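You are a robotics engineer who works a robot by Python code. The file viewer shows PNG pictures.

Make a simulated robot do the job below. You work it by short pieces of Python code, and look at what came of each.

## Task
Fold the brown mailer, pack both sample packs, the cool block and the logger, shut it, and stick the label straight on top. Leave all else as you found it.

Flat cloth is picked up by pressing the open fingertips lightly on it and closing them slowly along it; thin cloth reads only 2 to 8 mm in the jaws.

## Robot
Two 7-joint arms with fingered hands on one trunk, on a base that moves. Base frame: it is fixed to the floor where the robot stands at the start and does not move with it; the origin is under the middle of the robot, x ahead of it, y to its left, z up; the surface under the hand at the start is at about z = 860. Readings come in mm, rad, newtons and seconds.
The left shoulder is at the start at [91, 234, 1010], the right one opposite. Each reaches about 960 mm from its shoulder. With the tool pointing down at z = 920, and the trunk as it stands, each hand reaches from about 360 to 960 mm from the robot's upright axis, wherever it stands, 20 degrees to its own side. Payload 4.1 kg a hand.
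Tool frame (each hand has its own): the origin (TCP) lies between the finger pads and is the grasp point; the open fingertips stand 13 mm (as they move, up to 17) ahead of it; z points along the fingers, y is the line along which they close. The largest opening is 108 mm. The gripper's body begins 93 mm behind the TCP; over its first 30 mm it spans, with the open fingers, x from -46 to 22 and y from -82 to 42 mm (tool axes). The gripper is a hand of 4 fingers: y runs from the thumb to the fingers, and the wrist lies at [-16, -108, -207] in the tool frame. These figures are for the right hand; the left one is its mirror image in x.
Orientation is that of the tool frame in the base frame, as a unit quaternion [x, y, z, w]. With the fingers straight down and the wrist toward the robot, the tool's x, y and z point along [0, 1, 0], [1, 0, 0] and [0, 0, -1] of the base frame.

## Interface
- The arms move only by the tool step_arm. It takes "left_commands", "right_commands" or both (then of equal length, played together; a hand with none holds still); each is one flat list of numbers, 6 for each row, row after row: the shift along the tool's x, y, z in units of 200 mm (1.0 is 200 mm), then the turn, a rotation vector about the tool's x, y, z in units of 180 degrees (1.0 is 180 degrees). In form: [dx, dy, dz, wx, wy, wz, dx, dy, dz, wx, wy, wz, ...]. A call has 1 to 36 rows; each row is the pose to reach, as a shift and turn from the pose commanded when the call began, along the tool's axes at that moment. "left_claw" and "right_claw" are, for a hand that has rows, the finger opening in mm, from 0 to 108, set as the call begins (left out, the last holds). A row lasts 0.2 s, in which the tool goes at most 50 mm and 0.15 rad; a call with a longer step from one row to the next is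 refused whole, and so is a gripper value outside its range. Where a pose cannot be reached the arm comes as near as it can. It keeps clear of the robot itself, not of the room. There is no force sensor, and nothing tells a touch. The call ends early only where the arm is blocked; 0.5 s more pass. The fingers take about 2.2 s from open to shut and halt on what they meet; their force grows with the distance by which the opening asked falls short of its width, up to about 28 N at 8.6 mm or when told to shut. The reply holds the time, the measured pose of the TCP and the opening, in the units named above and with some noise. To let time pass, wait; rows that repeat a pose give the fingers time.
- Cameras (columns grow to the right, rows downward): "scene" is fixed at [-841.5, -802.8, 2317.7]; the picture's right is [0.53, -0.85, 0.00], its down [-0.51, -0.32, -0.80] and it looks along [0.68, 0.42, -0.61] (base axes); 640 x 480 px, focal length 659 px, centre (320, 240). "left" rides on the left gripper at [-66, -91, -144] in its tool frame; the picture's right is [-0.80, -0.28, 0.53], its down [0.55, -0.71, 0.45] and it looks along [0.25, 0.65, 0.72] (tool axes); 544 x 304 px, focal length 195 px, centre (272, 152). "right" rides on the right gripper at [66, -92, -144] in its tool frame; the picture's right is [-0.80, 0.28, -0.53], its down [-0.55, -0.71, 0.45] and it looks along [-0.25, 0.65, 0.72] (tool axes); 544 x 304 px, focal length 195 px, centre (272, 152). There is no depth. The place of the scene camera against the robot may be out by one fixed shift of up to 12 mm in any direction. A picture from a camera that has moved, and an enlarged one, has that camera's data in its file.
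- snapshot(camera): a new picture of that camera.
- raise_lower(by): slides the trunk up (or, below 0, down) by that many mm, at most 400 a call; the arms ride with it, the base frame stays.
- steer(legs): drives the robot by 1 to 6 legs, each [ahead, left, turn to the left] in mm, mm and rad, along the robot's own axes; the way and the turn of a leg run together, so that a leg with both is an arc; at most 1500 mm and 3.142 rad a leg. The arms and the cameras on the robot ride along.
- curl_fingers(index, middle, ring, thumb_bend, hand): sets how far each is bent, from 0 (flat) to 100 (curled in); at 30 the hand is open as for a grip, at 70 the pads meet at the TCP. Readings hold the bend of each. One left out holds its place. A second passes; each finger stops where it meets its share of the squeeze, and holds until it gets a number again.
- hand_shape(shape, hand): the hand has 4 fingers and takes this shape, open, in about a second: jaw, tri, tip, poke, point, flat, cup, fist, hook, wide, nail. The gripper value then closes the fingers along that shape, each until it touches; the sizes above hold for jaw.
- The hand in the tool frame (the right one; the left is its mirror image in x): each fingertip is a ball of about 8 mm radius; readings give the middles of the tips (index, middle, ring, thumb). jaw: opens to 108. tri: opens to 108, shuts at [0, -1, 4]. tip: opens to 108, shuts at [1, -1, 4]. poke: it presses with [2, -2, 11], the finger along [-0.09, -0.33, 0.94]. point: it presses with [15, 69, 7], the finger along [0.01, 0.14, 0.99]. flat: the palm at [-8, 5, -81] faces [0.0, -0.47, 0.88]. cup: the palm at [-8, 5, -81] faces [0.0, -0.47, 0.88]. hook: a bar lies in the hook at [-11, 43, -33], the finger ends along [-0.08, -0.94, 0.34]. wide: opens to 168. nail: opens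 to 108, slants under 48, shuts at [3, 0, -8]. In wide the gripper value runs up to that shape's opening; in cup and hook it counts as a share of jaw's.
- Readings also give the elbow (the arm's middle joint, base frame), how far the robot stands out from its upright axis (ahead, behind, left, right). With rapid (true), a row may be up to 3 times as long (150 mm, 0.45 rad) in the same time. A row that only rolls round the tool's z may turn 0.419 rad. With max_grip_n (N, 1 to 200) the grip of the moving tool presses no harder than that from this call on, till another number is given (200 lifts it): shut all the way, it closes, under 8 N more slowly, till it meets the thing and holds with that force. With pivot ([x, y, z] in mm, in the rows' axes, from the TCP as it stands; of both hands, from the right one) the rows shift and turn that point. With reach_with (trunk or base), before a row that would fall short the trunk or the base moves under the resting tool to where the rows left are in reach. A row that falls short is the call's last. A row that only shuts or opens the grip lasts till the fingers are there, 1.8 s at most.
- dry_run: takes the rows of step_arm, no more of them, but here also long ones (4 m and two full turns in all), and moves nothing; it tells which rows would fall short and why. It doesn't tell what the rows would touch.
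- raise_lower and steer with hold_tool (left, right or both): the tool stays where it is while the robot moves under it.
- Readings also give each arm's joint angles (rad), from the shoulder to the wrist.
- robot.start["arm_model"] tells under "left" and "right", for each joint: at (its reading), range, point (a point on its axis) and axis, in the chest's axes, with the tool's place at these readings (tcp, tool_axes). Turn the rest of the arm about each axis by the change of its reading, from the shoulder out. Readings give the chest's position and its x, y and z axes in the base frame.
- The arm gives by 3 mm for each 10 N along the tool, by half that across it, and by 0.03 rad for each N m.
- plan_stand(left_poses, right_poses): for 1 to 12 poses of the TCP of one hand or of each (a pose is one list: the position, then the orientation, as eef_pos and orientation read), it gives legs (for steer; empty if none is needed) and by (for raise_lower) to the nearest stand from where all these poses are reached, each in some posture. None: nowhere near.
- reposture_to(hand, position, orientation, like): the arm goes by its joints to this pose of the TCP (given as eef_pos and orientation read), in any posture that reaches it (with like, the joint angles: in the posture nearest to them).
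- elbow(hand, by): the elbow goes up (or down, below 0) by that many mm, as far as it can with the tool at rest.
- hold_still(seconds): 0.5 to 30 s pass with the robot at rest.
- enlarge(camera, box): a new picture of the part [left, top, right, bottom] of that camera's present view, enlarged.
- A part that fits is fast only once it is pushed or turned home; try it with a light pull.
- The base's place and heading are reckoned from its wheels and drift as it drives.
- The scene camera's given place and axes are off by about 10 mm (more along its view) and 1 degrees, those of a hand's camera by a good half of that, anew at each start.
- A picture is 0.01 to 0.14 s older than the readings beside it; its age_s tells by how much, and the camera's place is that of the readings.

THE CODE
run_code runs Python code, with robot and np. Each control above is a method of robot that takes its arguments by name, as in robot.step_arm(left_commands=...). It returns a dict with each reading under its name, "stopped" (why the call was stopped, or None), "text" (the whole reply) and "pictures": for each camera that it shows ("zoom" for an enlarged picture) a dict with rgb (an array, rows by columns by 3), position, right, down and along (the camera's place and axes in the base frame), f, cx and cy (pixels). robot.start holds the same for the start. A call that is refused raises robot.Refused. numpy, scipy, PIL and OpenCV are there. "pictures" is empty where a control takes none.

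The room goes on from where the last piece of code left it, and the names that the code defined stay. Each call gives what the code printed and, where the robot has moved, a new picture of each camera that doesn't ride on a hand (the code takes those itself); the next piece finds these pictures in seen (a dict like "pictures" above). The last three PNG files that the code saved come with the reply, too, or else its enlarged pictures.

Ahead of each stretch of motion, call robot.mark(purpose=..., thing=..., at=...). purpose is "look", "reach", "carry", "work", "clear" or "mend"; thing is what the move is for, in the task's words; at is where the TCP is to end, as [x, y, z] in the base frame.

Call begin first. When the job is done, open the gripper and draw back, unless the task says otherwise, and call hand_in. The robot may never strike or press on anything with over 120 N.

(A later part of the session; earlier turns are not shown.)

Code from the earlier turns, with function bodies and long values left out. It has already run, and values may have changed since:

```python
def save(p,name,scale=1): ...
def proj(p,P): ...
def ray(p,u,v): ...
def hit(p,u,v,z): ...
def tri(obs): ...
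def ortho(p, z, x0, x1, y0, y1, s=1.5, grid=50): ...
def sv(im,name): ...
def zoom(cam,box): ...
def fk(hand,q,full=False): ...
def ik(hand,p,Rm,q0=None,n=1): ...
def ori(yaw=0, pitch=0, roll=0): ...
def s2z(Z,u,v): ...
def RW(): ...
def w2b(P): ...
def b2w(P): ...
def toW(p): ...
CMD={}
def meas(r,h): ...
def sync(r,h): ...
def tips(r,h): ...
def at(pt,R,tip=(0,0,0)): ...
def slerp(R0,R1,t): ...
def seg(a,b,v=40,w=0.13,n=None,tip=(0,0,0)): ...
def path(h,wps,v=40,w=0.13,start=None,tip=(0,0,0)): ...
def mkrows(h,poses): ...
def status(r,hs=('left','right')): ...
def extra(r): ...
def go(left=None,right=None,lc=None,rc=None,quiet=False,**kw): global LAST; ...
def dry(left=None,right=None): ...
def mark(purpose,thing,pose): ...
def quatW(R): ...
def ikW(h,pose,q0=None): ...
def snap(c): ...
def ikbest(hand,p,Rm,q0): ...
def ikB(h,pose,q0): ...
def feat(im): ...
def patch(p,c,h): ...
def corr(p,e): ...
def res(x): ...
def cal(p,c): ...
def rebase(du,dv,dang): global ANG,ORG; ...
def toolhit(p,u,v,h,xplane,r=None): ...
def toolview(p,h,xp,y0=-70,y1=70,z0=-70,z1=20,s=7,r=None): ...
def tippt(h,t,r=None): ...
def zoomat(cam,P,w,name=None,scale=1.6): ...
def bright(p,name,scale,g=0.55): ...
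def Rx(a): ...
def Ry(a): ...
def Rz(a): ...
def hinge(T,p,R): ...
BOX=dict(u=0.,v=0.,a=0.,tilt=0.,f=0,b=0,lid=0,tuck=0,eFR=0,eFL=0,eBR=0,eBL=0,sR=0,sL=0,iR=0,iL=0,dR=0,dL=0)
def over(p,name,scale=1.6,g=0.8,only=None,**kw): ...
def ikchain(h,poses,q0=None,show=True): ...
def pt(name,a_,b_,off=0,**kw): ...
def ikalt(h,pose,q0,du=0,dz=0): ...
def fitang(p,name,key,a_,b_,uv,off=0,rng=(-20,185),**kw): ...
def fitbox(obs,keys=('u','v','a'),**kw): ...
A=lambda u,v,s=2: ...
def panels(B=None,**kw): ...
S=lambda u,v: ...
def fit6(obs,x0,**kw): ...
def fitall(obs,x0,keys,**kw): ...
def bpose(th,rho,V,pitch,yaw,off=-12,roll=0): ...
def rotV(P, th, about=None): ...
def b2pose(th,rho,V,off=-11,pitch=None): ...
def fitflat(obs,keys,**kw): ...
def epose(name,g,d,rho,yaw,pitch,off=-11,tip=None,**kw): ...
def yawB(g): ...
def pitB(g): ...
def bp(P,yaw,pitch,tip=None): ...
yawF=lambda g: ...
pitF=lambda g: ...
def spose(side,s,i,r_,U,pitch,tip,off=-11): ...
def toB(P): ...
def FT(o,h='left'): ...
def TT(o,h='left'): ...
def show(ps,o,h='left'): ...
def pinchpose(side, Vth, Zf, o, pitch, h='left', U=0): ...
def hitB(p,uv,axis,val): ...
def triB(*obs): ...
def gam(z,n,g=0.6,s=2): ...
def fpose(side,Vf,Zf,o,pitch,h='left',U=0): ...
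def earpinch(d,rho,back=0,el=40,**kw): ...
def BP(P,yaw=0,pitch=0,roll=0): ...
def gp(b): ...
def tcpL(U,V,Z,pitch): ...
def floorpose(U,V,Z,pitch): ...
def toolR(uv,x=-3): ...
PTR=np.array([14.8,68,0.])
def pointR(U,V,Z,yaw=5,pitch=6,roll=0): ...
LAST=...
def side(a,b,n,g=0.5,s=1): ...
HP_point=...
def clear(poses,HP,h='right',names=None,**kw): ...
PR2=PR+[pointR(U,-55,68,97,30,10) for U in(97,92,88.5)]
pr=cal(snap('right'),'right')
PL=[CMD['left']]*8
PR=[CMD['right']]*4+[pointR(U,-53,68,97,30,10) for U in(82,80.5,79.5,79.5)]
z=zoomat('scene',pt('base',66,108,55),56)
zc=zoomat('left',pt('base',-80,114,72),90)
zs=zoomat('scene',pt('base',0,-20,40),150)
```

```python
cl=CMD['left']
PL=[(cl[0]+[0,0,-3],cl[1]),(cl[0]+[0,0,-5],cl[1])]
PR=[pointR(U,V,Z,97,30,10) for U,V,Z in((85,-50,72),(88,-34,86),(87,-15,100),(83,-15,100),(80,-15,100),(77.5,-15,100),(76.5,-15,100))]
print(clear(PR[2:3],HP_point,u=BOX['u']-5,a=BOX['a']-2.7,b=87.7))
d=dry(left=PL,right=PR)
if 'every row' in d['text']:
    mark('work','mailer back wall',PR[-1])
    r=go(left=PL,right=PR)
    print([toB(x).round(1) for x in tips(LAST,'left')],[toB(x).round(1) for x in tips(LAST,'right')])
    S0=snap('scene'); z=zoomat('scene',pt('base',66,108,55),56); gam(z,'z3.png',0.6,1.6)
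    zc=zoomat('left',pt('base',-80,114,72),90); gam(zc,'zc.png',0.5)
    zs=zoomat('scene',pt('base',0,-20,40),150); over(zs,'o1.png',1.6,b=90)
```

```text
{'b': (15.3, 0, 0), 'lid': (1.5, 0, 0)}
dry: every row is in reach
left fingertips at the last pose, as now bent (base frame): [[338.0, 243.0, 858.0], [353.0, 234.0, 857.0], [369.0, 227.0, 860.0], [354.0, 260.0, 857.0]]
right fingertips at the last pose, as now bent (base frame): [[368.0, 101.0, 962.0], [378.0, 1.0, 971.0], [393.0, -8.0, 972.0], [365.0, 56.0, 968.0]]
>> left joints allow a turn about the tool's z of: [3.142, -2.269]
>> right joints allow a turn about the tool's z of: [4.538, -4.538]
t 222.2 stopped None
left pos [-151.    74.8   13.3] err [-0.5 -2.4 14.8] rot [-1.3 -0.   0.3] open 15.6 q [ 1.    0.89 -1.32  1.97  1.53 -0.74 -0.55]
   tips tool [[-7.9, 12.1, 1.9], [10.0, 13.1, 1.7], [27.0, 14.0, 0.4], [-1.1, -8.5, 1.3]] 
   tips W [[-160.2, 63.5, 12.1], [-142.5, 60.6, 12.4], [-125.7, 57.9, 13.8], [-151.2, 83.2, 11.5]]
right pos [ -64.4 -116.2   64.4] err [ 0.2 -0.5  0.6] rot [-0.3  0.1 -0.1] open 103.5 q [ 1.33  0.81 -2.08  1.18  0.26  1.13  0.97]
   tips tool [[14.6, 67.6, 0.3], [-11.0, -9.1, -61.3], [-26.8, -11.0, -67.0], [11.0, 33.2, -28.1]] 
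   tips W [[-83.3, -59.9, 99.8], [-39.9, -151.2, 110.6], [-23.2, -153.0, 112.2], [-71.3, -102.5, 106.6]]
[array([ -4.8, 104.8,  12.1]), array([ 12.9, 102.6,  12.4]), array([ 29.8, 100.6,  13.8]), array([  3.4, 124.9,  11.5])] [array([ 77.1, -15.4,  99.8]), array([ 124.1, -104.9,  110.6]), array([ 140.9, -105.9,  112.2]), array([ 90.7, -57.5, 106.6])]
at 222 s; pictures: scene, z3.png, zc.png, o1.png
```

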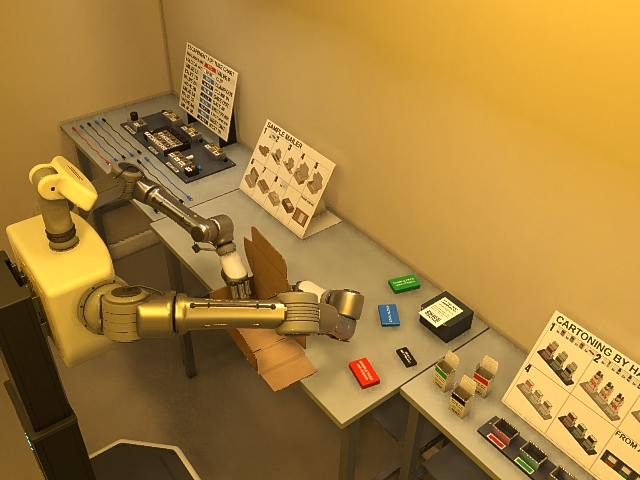

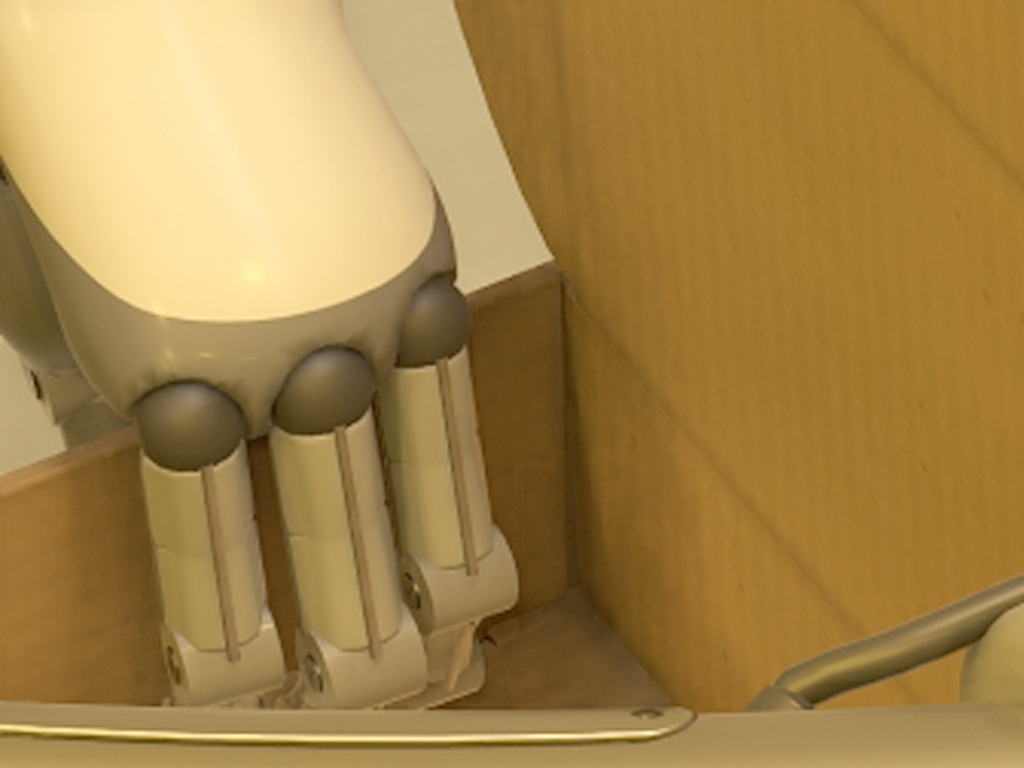

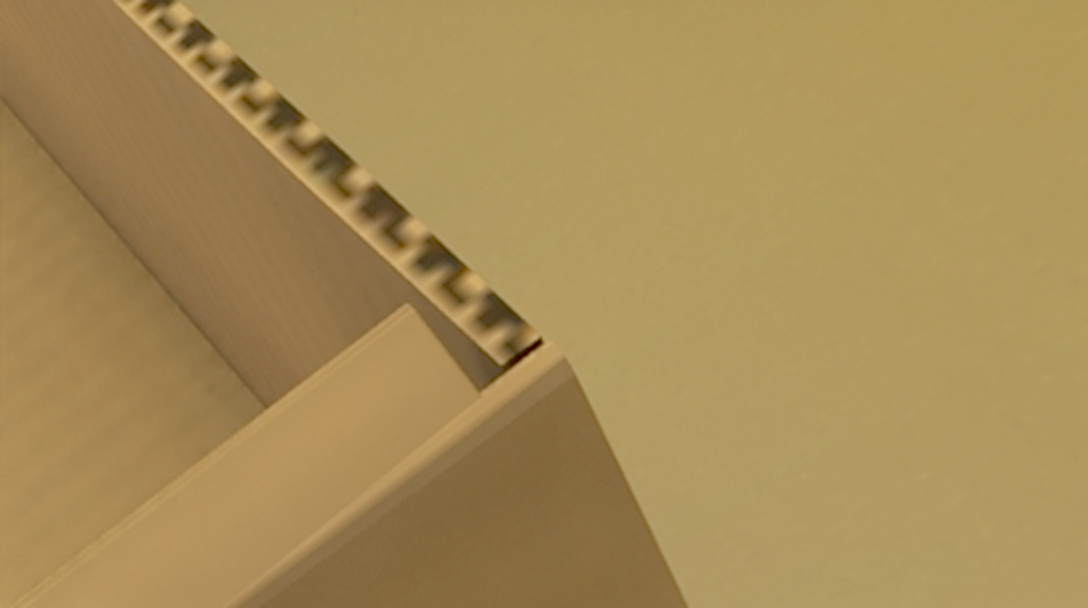

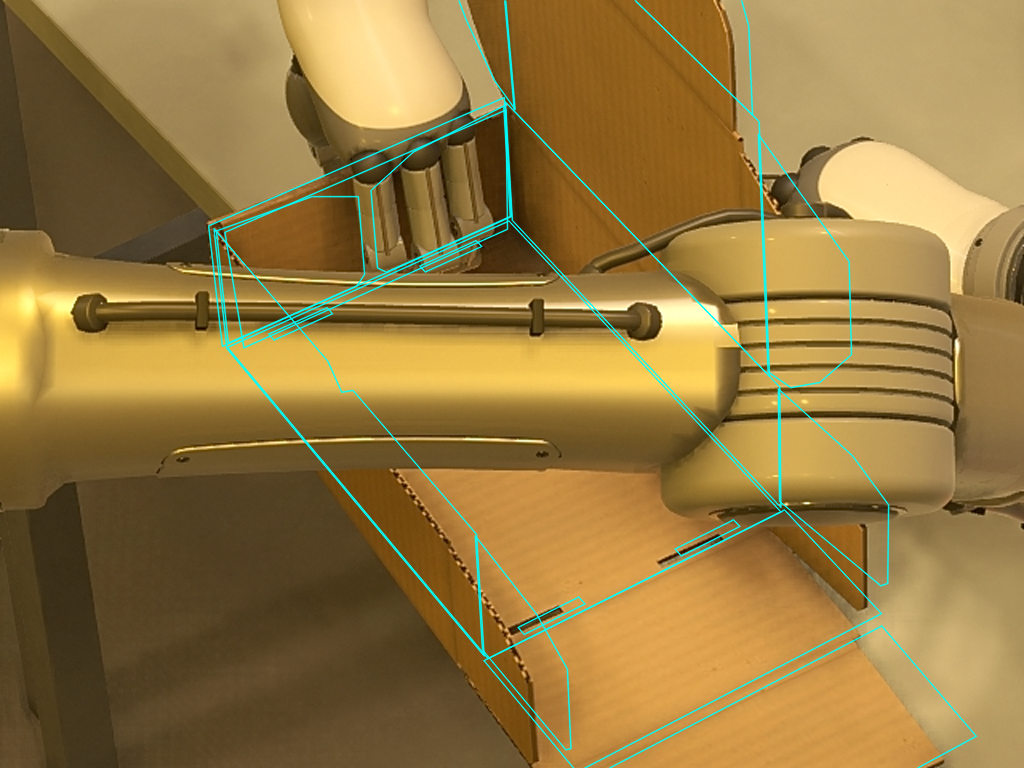

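```python
BOX.update(b=90.3,f=90.3,lid=1)
obs=[(zs,'base',56,-111,S(721,538)),(zs,'base',25,-111,S(658,563)),(zs,'base',-25,-111,S(562,608)),(zs,'base',-56,-111,S(510,632)),(zc,'sL',-78,192,A(562,352)),(z,'base',76,112,S(580,587))]
d=fitbox(obs,keys=('u','v','a')); BOX.update(d)
print(toB(CMD['right'][0]+CMD['right'][1]@PTR))
wpR=[pointR(104,-35,98,99,30,10),pointR(112,-115,90,98,30,10),pointR(108,-178,92,96,30,10),pointR(70,-187,98,89,28,9),pointR(43,-140,100,75,21,6),pointR(26,-78,100,53,7,3),pointR(12,-20,98,27,-9),pointR(-18,36,100,7,-15),pointR(-42,82,104,-2,-6),pointR(-41,107,101,-5,3)]
PR=path('right',wpR,v=48,w=0.145); print(len(PR))
print(clear(PR,HP_point))
cl=CMD['left']; PL=[cl]*3+[(cl[0]+[0,0,3],cl[1])]
d=dry(left=PL,right=PR)
```

```text
{'u': np.float64(-164.3), 'v': np.float64(-42.0), 'a': np.float64(-4.7)} res [2.2 2.  0.8 4.4 3.  0.5]
[ 81.69162752 -10.81080807 100.        ]
24
{'b': (23.6, 0, 0), 'lid': (17.2, 0, 0), 'eFL': (19.0, 23, 0), 'sL': (14.7, 23, 0), 'iL': (12.6, 23, 0), 'eBR': (24.0, 3, 0), 'dR': (-2.2, 10, 5)}
dry: every row is in reach
left fingertips at the last pose, as now bent (base frame): [[338.0, 244.0, 861.0], [354.0, 235.0, 861.0], [369.0, 227.0, 863.0], [354.0, 260.0, 860.0]]
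right fingertips at the last pose, as now bent (base frame): [[305.0, 259.0, 961.0], [223.0, 275.0, 1019.0], [213.0, 263.0, 1024.0], [272.0, 273.0, 989.0]]
at 222 s; pictures: scene
```

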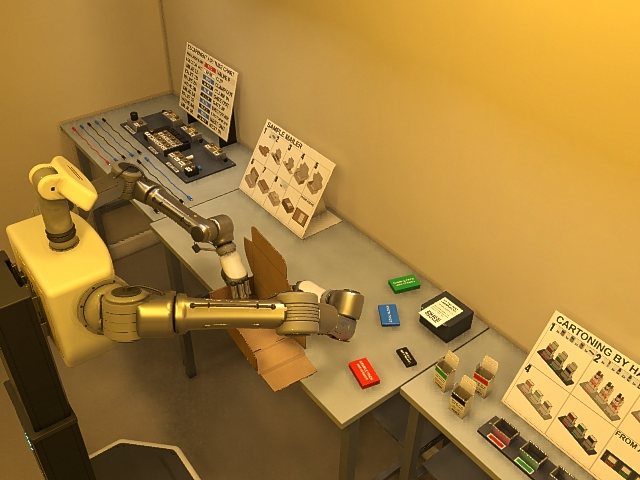

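```python
wpR=[pointR(104,-35,98,99,30,10),pointR(112,-115,90,98,30,10),pointR(106,-180,90,96,30,10),pointR(58,-192,96,88,28,8),pointR(18,-150,100,74,20,4),pointR(6,-85,100,52,6,0),pointR(6,-22,98,27,-9),pointR(-18,36,100,7,-15),pointR(-42,82,104,-2,-6),pointR(-41,107,101,-5,3)]
PR=path('right',wpR,v=48,w=0.145); print(len(PR))
c=clear(PR,HP_point); print(c)
d=dry(left=PL,right=PR)
if 'every row' in d['text'] and min(v[0] for v in c.values())>8:
    mark('reach','mailer left wall top',PR[-1])
    r=go(left=PL,right=[CMD['right']]+PR,max_grip_n=20)
    print([toB(x).round(1) for x in tips(LAST,'left')],[toB(x).round(1) for x in tips(LAST,'right')])
    za=zoomat('right',pt('base',-68,112,77),56); gam(za,'za.png',0.5)
    zc=zoomat('left',pt('base',-70,112,77),70); gam(zc,'zc.png',0.5)
    S0=snap('scene'); z=zoomat('scene',pt('base',20,108,30),60); gam(z,'z3.png',0.6,1.6)
```

```text
25
{'b': (23.6, 0, 0), 'lid': (17.2, 0, 0), 'eFL': (19.0, 24, 0), 'sL': (14.7, 24, 0), 'iL': (12.6, 24, 0), 'eBR': (19.3, 5, 0), 'dR': (22.7, 10, 5)}
dry: every row is in reach
left fingertips at the last pose, as now bent (base frame): [[338.0, 244.0, 861.0], [354.0, 235.0, 861.0], [369.0, 227.0, 863.0], [354.0, 260.0, 860.0]]
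right fingertips at the last pose, as now bent (base frame): [[305.0, 259.0, 961.0], [223.0, 275.0, 1019.0], [213.0, 263.0, 1024.0], [272.0, 273.0, 989.0]]
>> left joints allow a turn about the tool's z of: [2.967, -1.047]
>> right joints allow a turn about the tool's z of: [0.349, -3.84]
t 228.6 stopped None
left pos [-151.6   74.8   11.5] err [-1.1 -2.4 10. ] rot [-1.3  0.1  0.2] open 15.1 q [ 1.    0.88 -1.32  1.96  1.54 -0.74 -0.56]
   tips tool [[-7.9, 13.2, 2.0], [10.0, 13.1, 1.7], [26.7, 12.9, -0.3], [-1.7, -7.3, 0.6]] 
   tips W [[-161.0, 62.4, 10.3], [-143.2, 60.5, 10.6], [-126.6, 59.0, 12.6], [-152.5, 82.2, 10.5]]
right pos [-264.8   65.8   97.7] err [1.1 0.9 0.3] rot [-0.2  0.3 -0. ] open 0.1 q [ 1.48  0.3  -1.79  2.37  0.76 -1.88  2.58]
   tips tool [[14.6, 67.6, 0.3], [-11.0, -9.1, -61.3], [-26.8, -11.0, -67.0], [11.0, 33.2, -28.1]] 
   tips W [[-195.7, 68.8, 100.6], [-278.4, 57.3, 158.5], [-283.2, 42.1, 164.2], [-231.5, 71.4, 127.3]]
[array([ -5.3, 104.3,  10.3]), array([ 12.6, 103.9,  10.6]), array([ 29.3, 103.7,  12.6]), array([  1.5, 124.7,  10.5])] [array([-40.4, 107.8, 100.6]), array([-121.9,   89.5,  158.5]), array([-125.4,   74. ,  164.2]), array([-76.3, 107.5, 127.3])]
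at 229 s; pictures: scene, za.png, zc.png, z3.png
```

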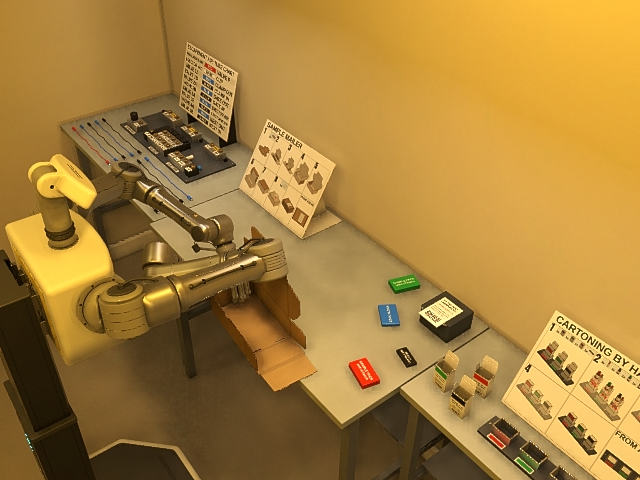

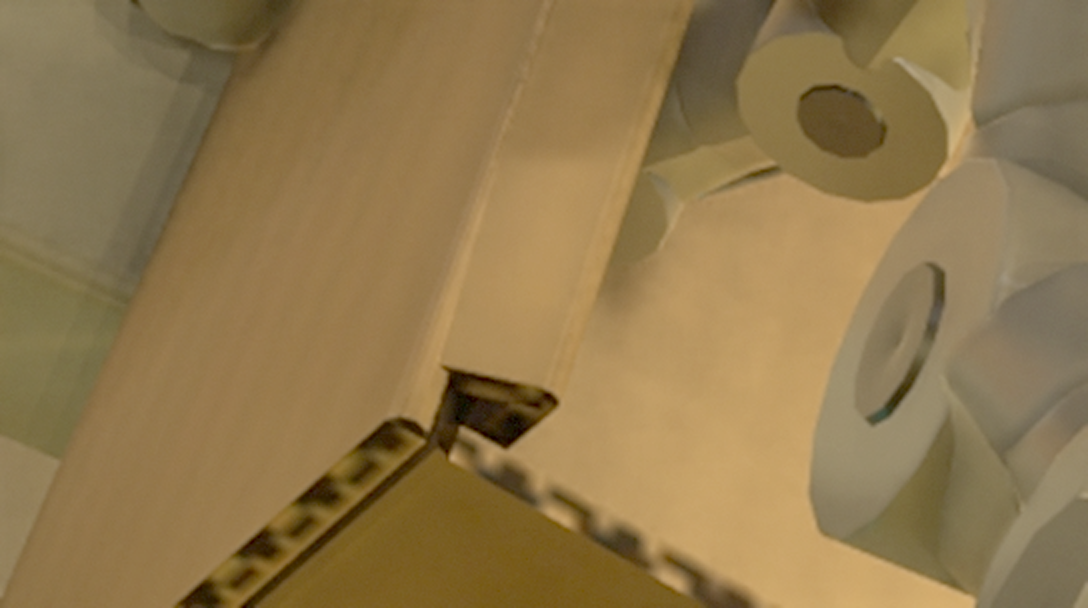

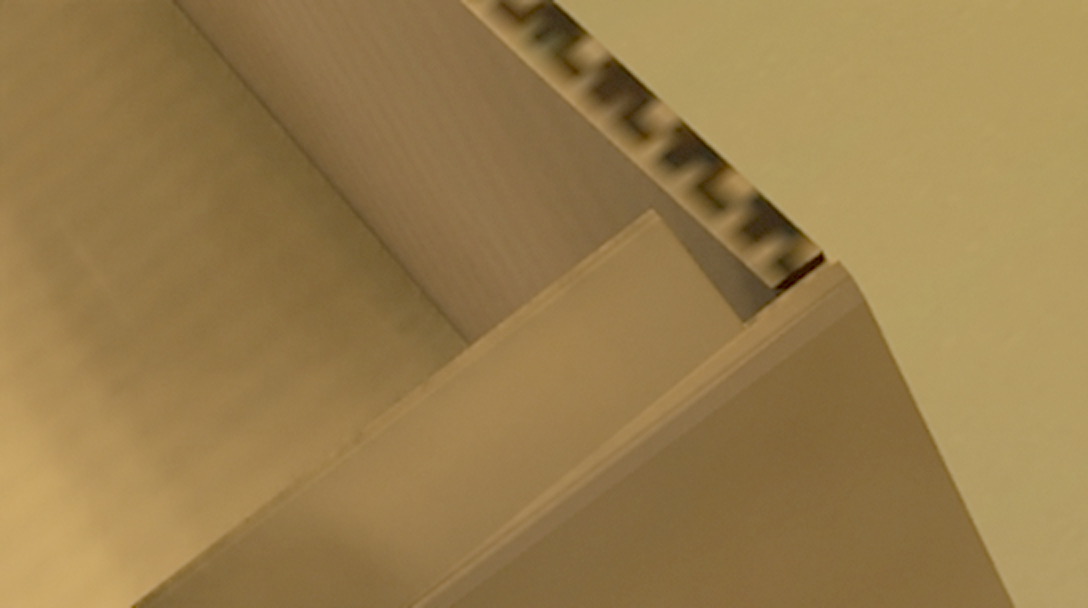

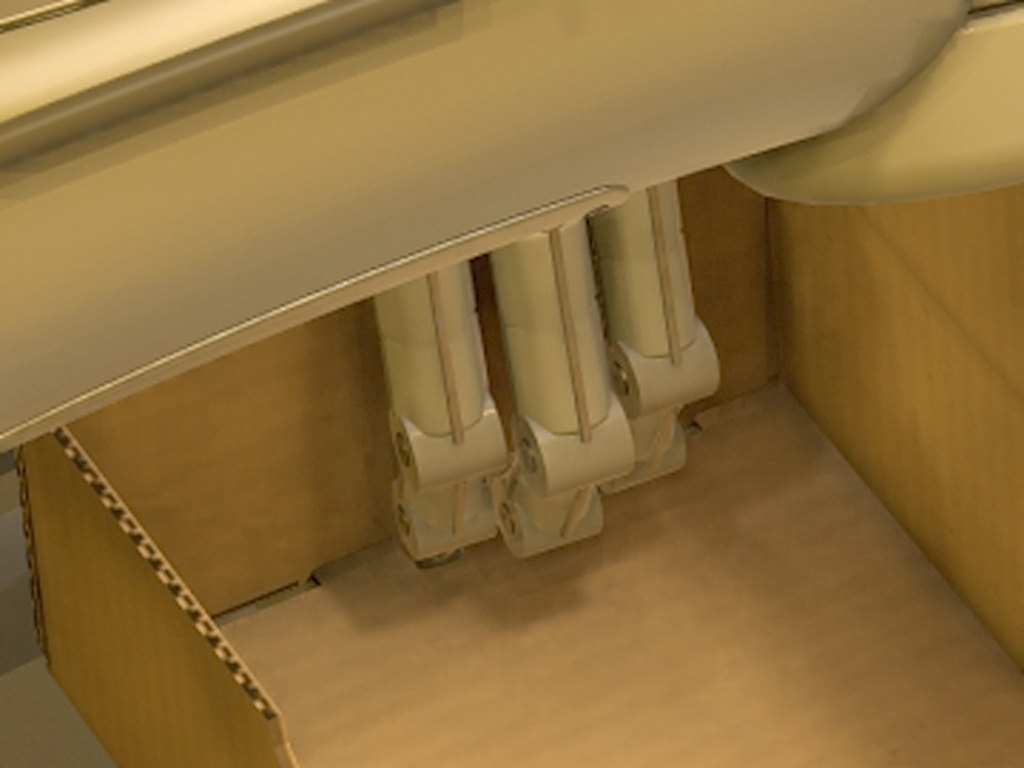

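```python
Xi=toB(tri([(za,*A(550,392)),(zc,*A(655,210))])[0]); Xo=toB(tri([(za,*A(443,366)),(zc,*A(745,322))])[0]); print(Xi.round(1),Xo.round(1))
Vr=hitB(za,A(655,120),2,Xi[2])[1]; print(hitB(za,A(655,120),2,Xi[2]))
Vr=float(Vr)+0.0
PR=[pointR(-41,Vr+dv,Z,-5,3) for dv,Z in((0,93),(-0.5,86),(-1,80),(-2,75),(-3,71),(-3.5,68))]
mark('work','mailer left wall top',PR[-1])
r=go(right=PR)
print([toB(x).round(1) for x in tips(LAST,'left')],[toB(x).round(1) for x in tips(LAST,'right')])
za=zoomat('right',pt('base',-68,112,77),56); gam(za,'za.png',0.5)
zc=zoomat('left',pt('base',-70,112,77),70); gam(zc,'zc.png',0.5)
S0=snap('scene'); z=zoomat('scene',pt('base',20,108,30),60); gam(z,'z3.png',0.6,1.6)
```

```text
[-74.8 112.1  79.8] [-74.8 117.7  76.9]
[-52.4 110.6  79.8]
>> right joints allow a turn about the tool's z of: [0.349, -3.491]
t 230.3 stopped None
right pos [-265.1   67.2   73.9] err [0.7 2.1 9.5] rot [ 0.3 -3.2  0.1] open 0.1 q [ 1.45  0.27 -1.88  2.33  0.65 -1.89  2.62]
   tips tool [[15.8, 72.9, -2.0], [-11.0, -9.1, -61.3], [-26.8, -11.0, -67.0], [11.0, 33.2, -28.1]] 
   tips W [[-191.2, 70.5, 83.8], [-282.4, 58.0, 133.7], [-287.5, 42.8, 139.0], [-233.7, 72.5, 105.5]]
[array([ -5.3, 104.4,  10.2]), array([ 12.6, 104. ,  10.6]), array([ 29.3, 103.9,  12.6]), array([  1.5, 124.8,  10.5])] [array([-36.1, 109.9,  83.8]), array([-125.9,   90. ,  133.7]), array([-129.8,   74.4,  139. ]), array([-78.6, 108.4, 105.5])]
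at 230 s; pictures: scene, za.png, zc.png, z3.png
```

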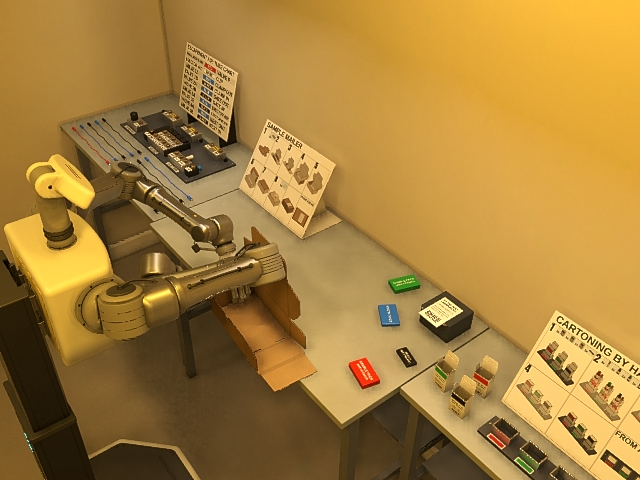

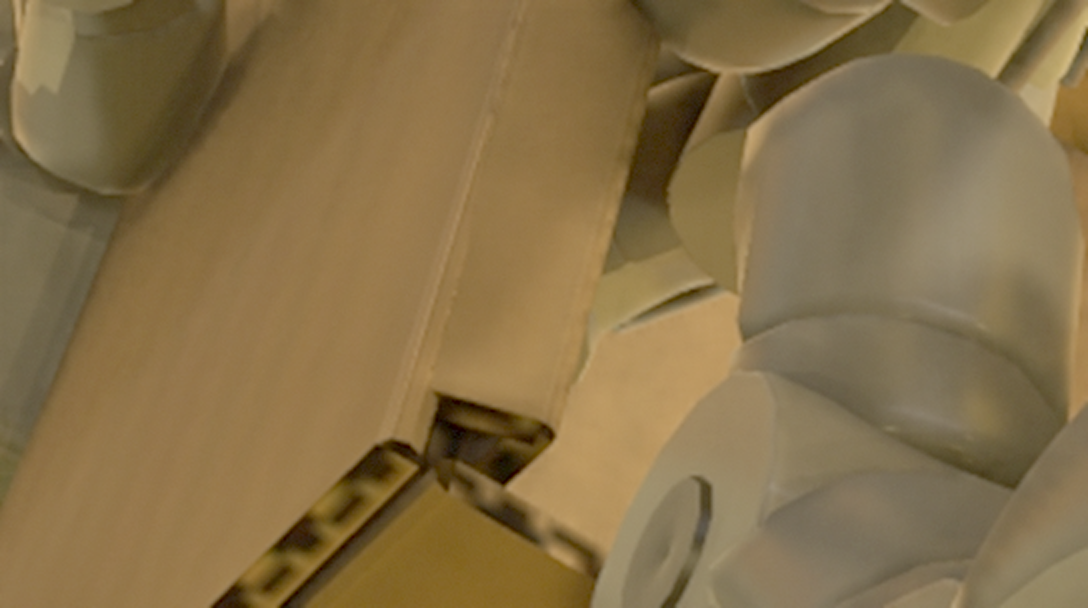

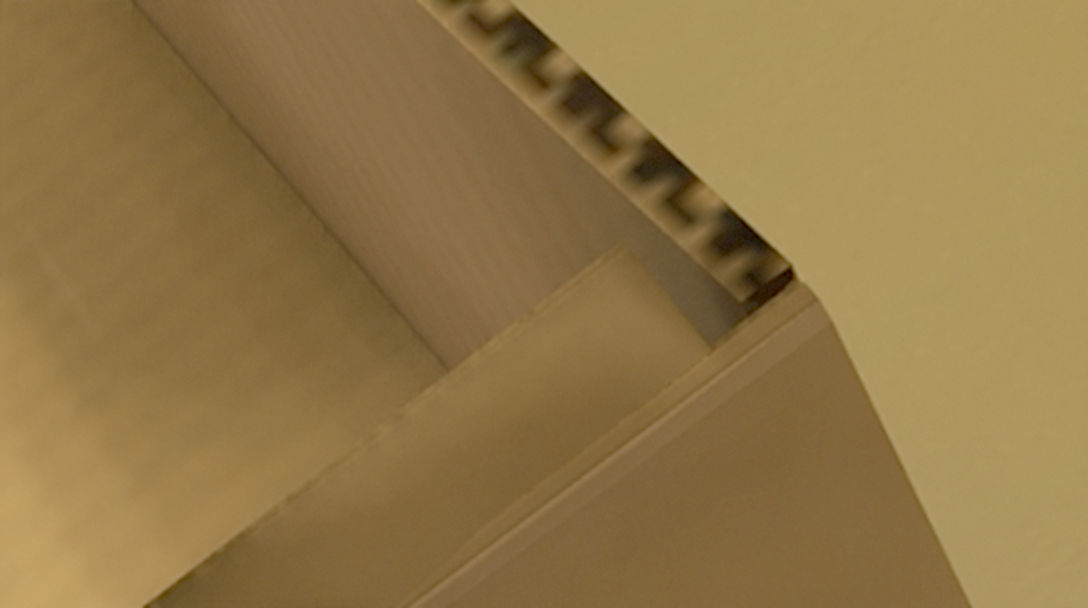

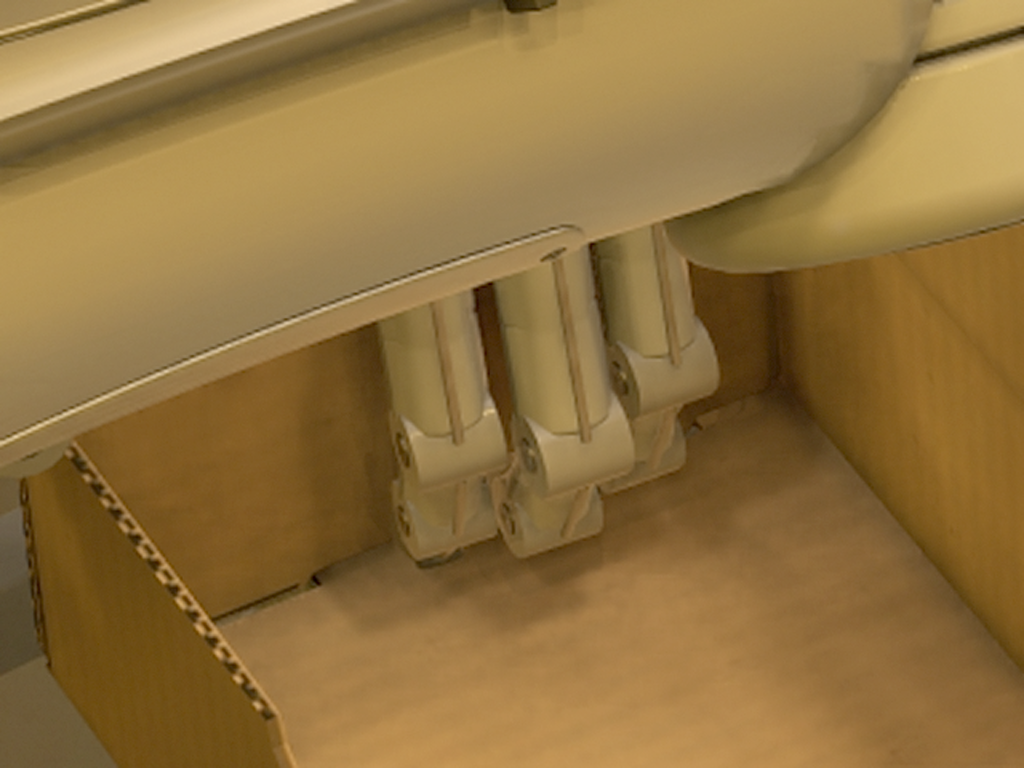

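```python
Xi=toB(tri([(za,*A(547,422)),(zc,*A(625,245))])[0]); Xo=toB(tri([(za,*A(435,392)),(zc,*A(712,347))])[0]); print(Xi.round(1),Xo.round(1),np.degrees(np.arctan2(Xi[2]-Xo[2],Xo[1]-Xi[1])))
z1=zoomat('scene',pt('base',-38,111,3),32); z2=zoomat('scene',pt('base',-40,-111,3),32)
gam(z1,'z1.png',0.5,1.6); gam(z2,'z2.png',0.5,1.6)
print(toB(z1['position']))
```

```text
[-74.1 110.7  77.9] [-74.2 116.5  75.5] 22.507468900100992
[ -643.37378191 -1316.51486556  1467.13110387]
at 230 s; pictures: z1.png, z2.png
```

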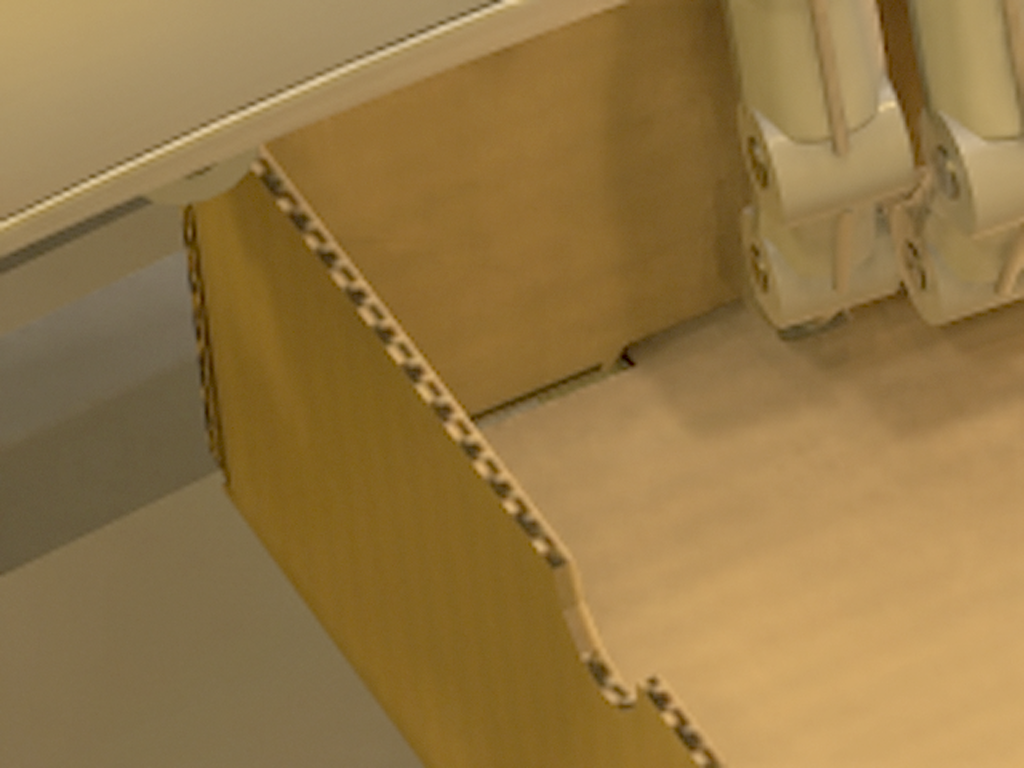

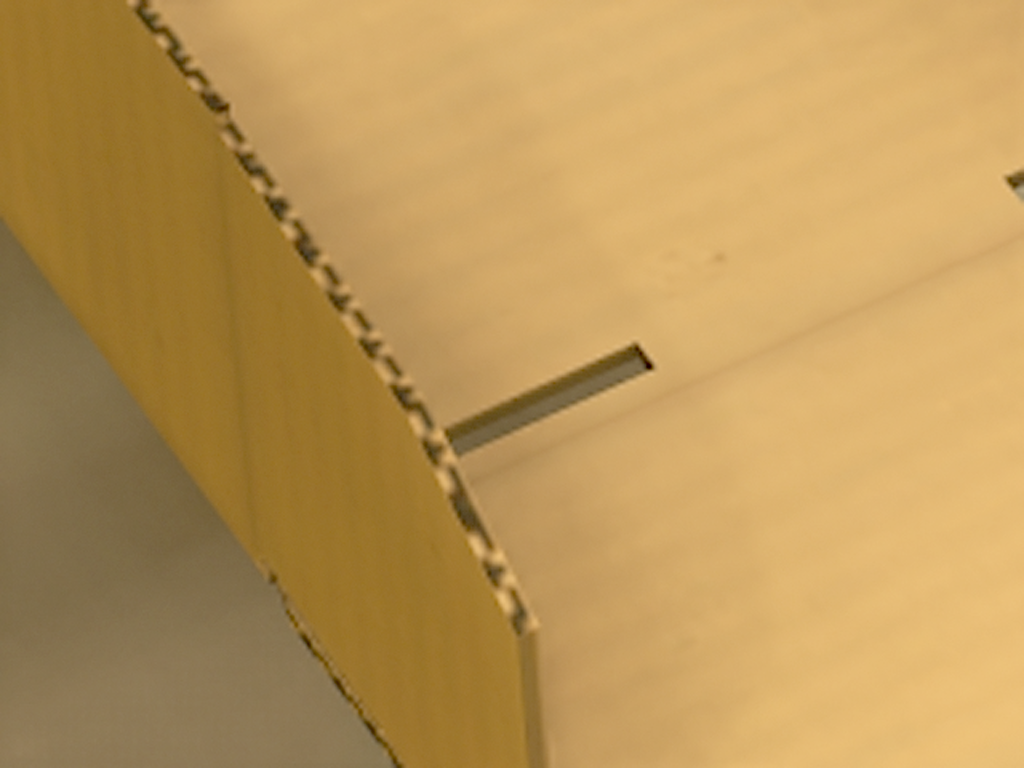

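```python
PR=[pointR(-41,V,Z,-5,3) for V,Z in((108,64),(108,60),(108,57))]
mark('work','mailer left wall top',PR[-1])
r=go(right=PR)
print([toB(x).round(1) for x in tips(LAST,'left')],[toB(x).round(1) for x in tips(LAST,'right')])
za=zoomat('right',pt('base',-68,112,77),56); gam(za,'za.png',0.5)
zc=zoomat('left',pt('base',-70,112,77),70); gam(zc,'zc.png',0.5)
S0=snap('scene'); z1=zoomat('scene',pt('base',-38,111,3),32); gam(z1,'z1.png',0.5,1.6)
```

```text
>> right joints allow a turn about the tool's z of: [0.524, -3.316]
t 231.4 stopped None
right pos [-264.8   68.6   69.3] err [ 0.9  2.6 15.9] rot [ 0.7 -5.2 -0. ] open 0.1 q [ 1.45  0.25 -1.92  2.32  0.62 -1.91  2.65]
   tips tool [[15.7, 73.1, -3.1], [-11.0, -9.1, -61.3], [-26.8, -11.0, -67.0], [11.0, 33.2, -28.1]] 
   tips W [[-191.3, 71.6, 83.0], [-284.3, 59.1, 128.4], [-289.6, 43.8, 133.4], [-234.6, 73.7, 102.1]]
[array([ -5.4, 104.4,  10.2]), array([ 12.5, 104. ,  10.6]), array([ 29.2, 103.8,  12.7]), array([  1.4, 124.7,  10.5])] [array([-36.2, 111. ,  83. ]), array([-127.8,   90.9,  128.4]), array([-131.9,   75.2,  133.4]), array([-79.5, 109.5, 102.1])]
at 231 s; pictures: scene, za.png, zc.png, z1.png
```

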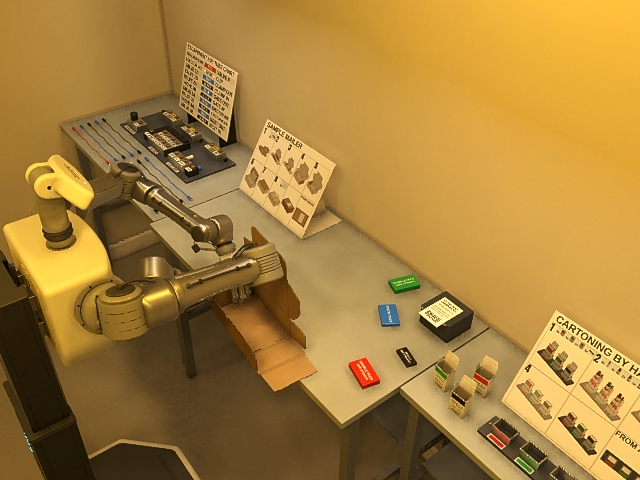

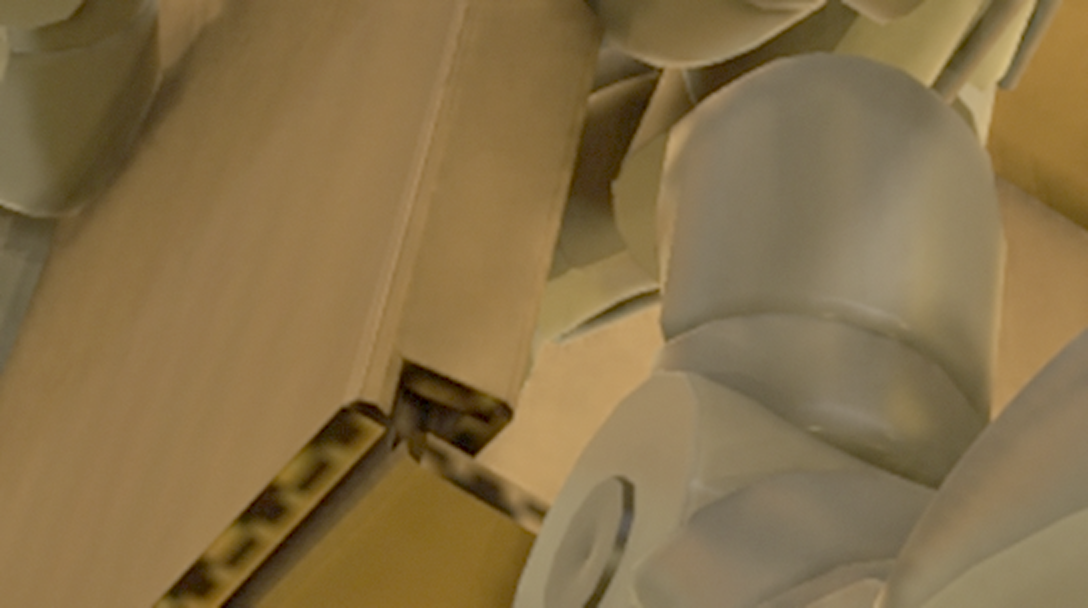

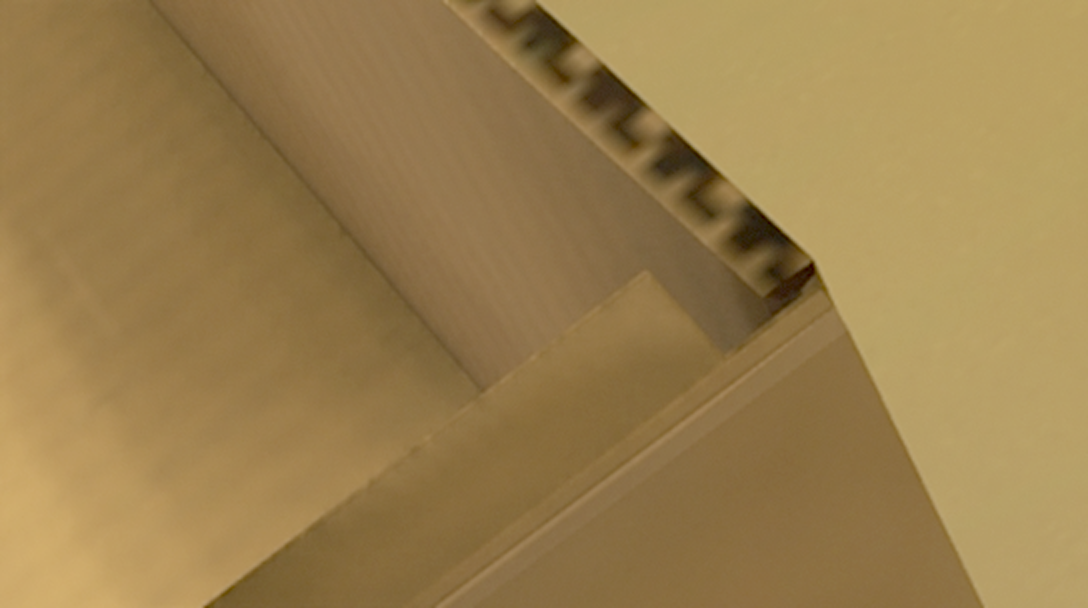

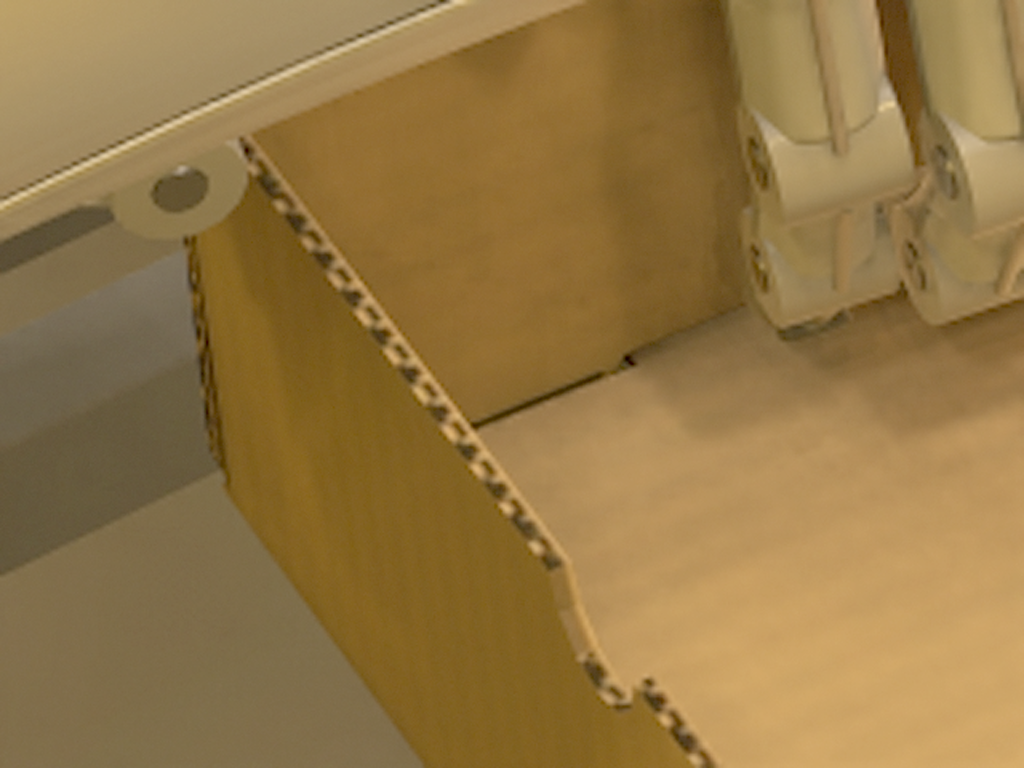

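```python
Xi=toB(tri([(za,*A(508,408)),(zc,*A(648,270))])[0]); Xo=toB(tri([(za,*A(402,360)),(zc,*A(727,354))])[0]); print(Xi.round(1),Xo.round(1),np.degrees(np.arctan2(Xi[2]-Xo[2],Xo[1]-Xi[1])))
z2=zoomat('scene',pt('base',55,111,3),32); gam(z2,'z2.png',0.5,1.6)
print(LAST['text'][:200])
```

```text
[-74.  112.5  77.5] [-73.9 118.7  76.5] 9.25017957522962
time: 231.4
left_eef_pos: [348.9, 249.7, 871.5]
left_orientation: [0.974, -0.225, -0.004, 0.028]
left_gripper_width: 15.0
left_shape: jaw
left_bend: [69.0, 68.0, 67.0, 68.0]
left_fingertips: [[-7.9, 1
at 231 s; pictures: z2.png
```

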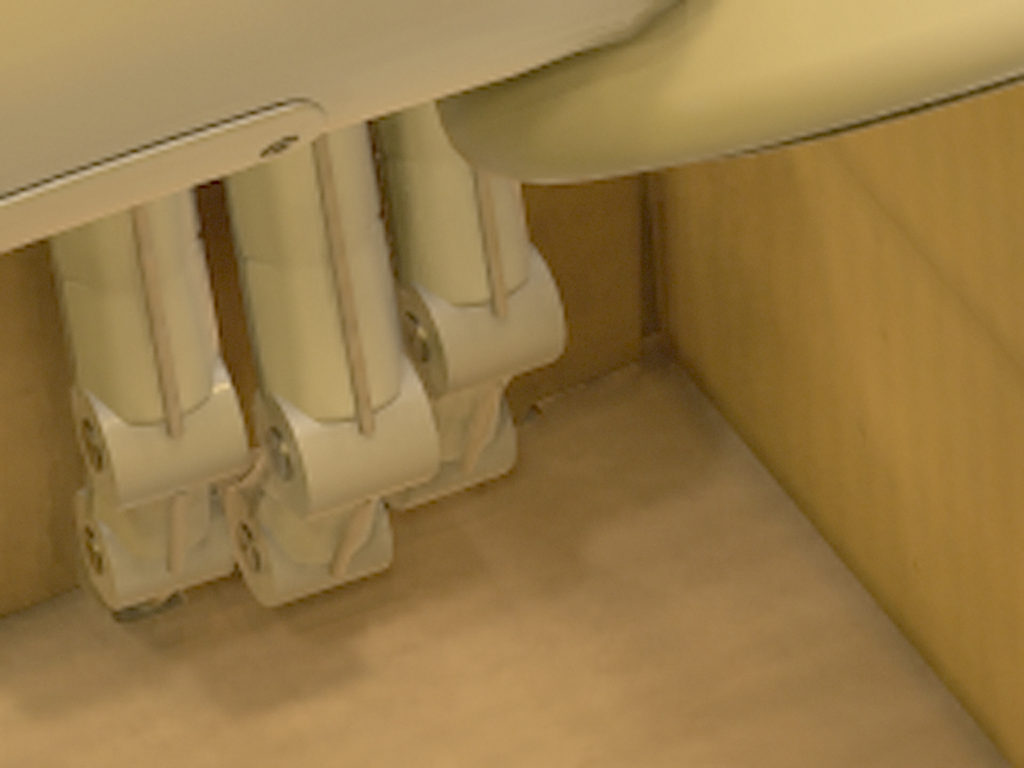

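```python
PL=[CMD['left']]*7
PR=[CMD['right']]*3+[pointR(-41,V,Z,-5,3) for V,Z in((108,55.5),(108,54),(108,53),(108,53))]
mark('work','mailer left wall top',PR[-1])
r=go(left=PL,right=PR,max_grip_n=7)
print([toB(x).round(1) for x in tips(LAST,'left')],[toB(x).round(1) for x in tips(LAST,'right')])
za=zoomat('right',pt('base',-68,112,77),56); gam(za,'za.png',0.5)
zc=zoomat('left',pt('base',-70,112,77),70); gam(zc,'zc.png',0.5)
S0=snap('scene'); z1=zoomat('scene',pt('base',-38,111,3),32); gam(z1,'z1.png',0.5,1.6)
```

```text
>> left joints allow a turn about the tool's z of: [3.142, -1.222]
>> right joints allow a turn about the tool's z of: [0.524, -3.316]
t 233.3 stopped None
left pos [-151.7   74.6   11.9] err [-1.2 -2.5 10.4] rot [-1.  -0.2  0.4] open 14.0 q [ 1.    0.88 -1.32  1.95  1.54 -0.74 -0.56]
   tips tool [[-7.9, 12.0, 1.4], [10.0, 13.1, 1.7], [26.4, 12.7, 0.2], [-1.3, -9.1, 2.1]] 
   tips W [[-160.9, 63.5, 11.1], [-143.2, 60.5, 10.9], [-126.8, 59.2, 12.5], [-152.0, 83.7, 9.3]]
right pos [-263.9   68.8   67.7] err [ 1.8  2.9 18.3] rot [ 0.9 -6.4 -0.5] open 0.1 q [ 1.44  0.24 -1.92  2.31  0.61 -1.92  2.66]
   tips tool [[15.6, 71.6, -1.7], [-11.0, -9.1, -61.3], [-26.8, -11.0, -67.0], [11.0, 33.2, -28.1]] 
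   tips W [[-191.9, 71.2, 81.3], [-284.6, 59.2, 126.4], [-290.2, 44.0, 131.1], [-234.3, 73.4, 101.1]]
[array([ -5.2, 105.4,  11.1]), array([ 12.6, 103.8,  10.9]), array([ 29. , 103.9,  12.5]), array([  1.9, 126.3,   9.3])] [array([-36.8, 110.6,  81.3]), array([-128.2,   90.9,  126.4]), array([-132.5,   75.3,  131.1]), array([-79.2, 109.3, 101.1])]
at 233 s; pictures: scene, za.png, zc.png, z1.png
```

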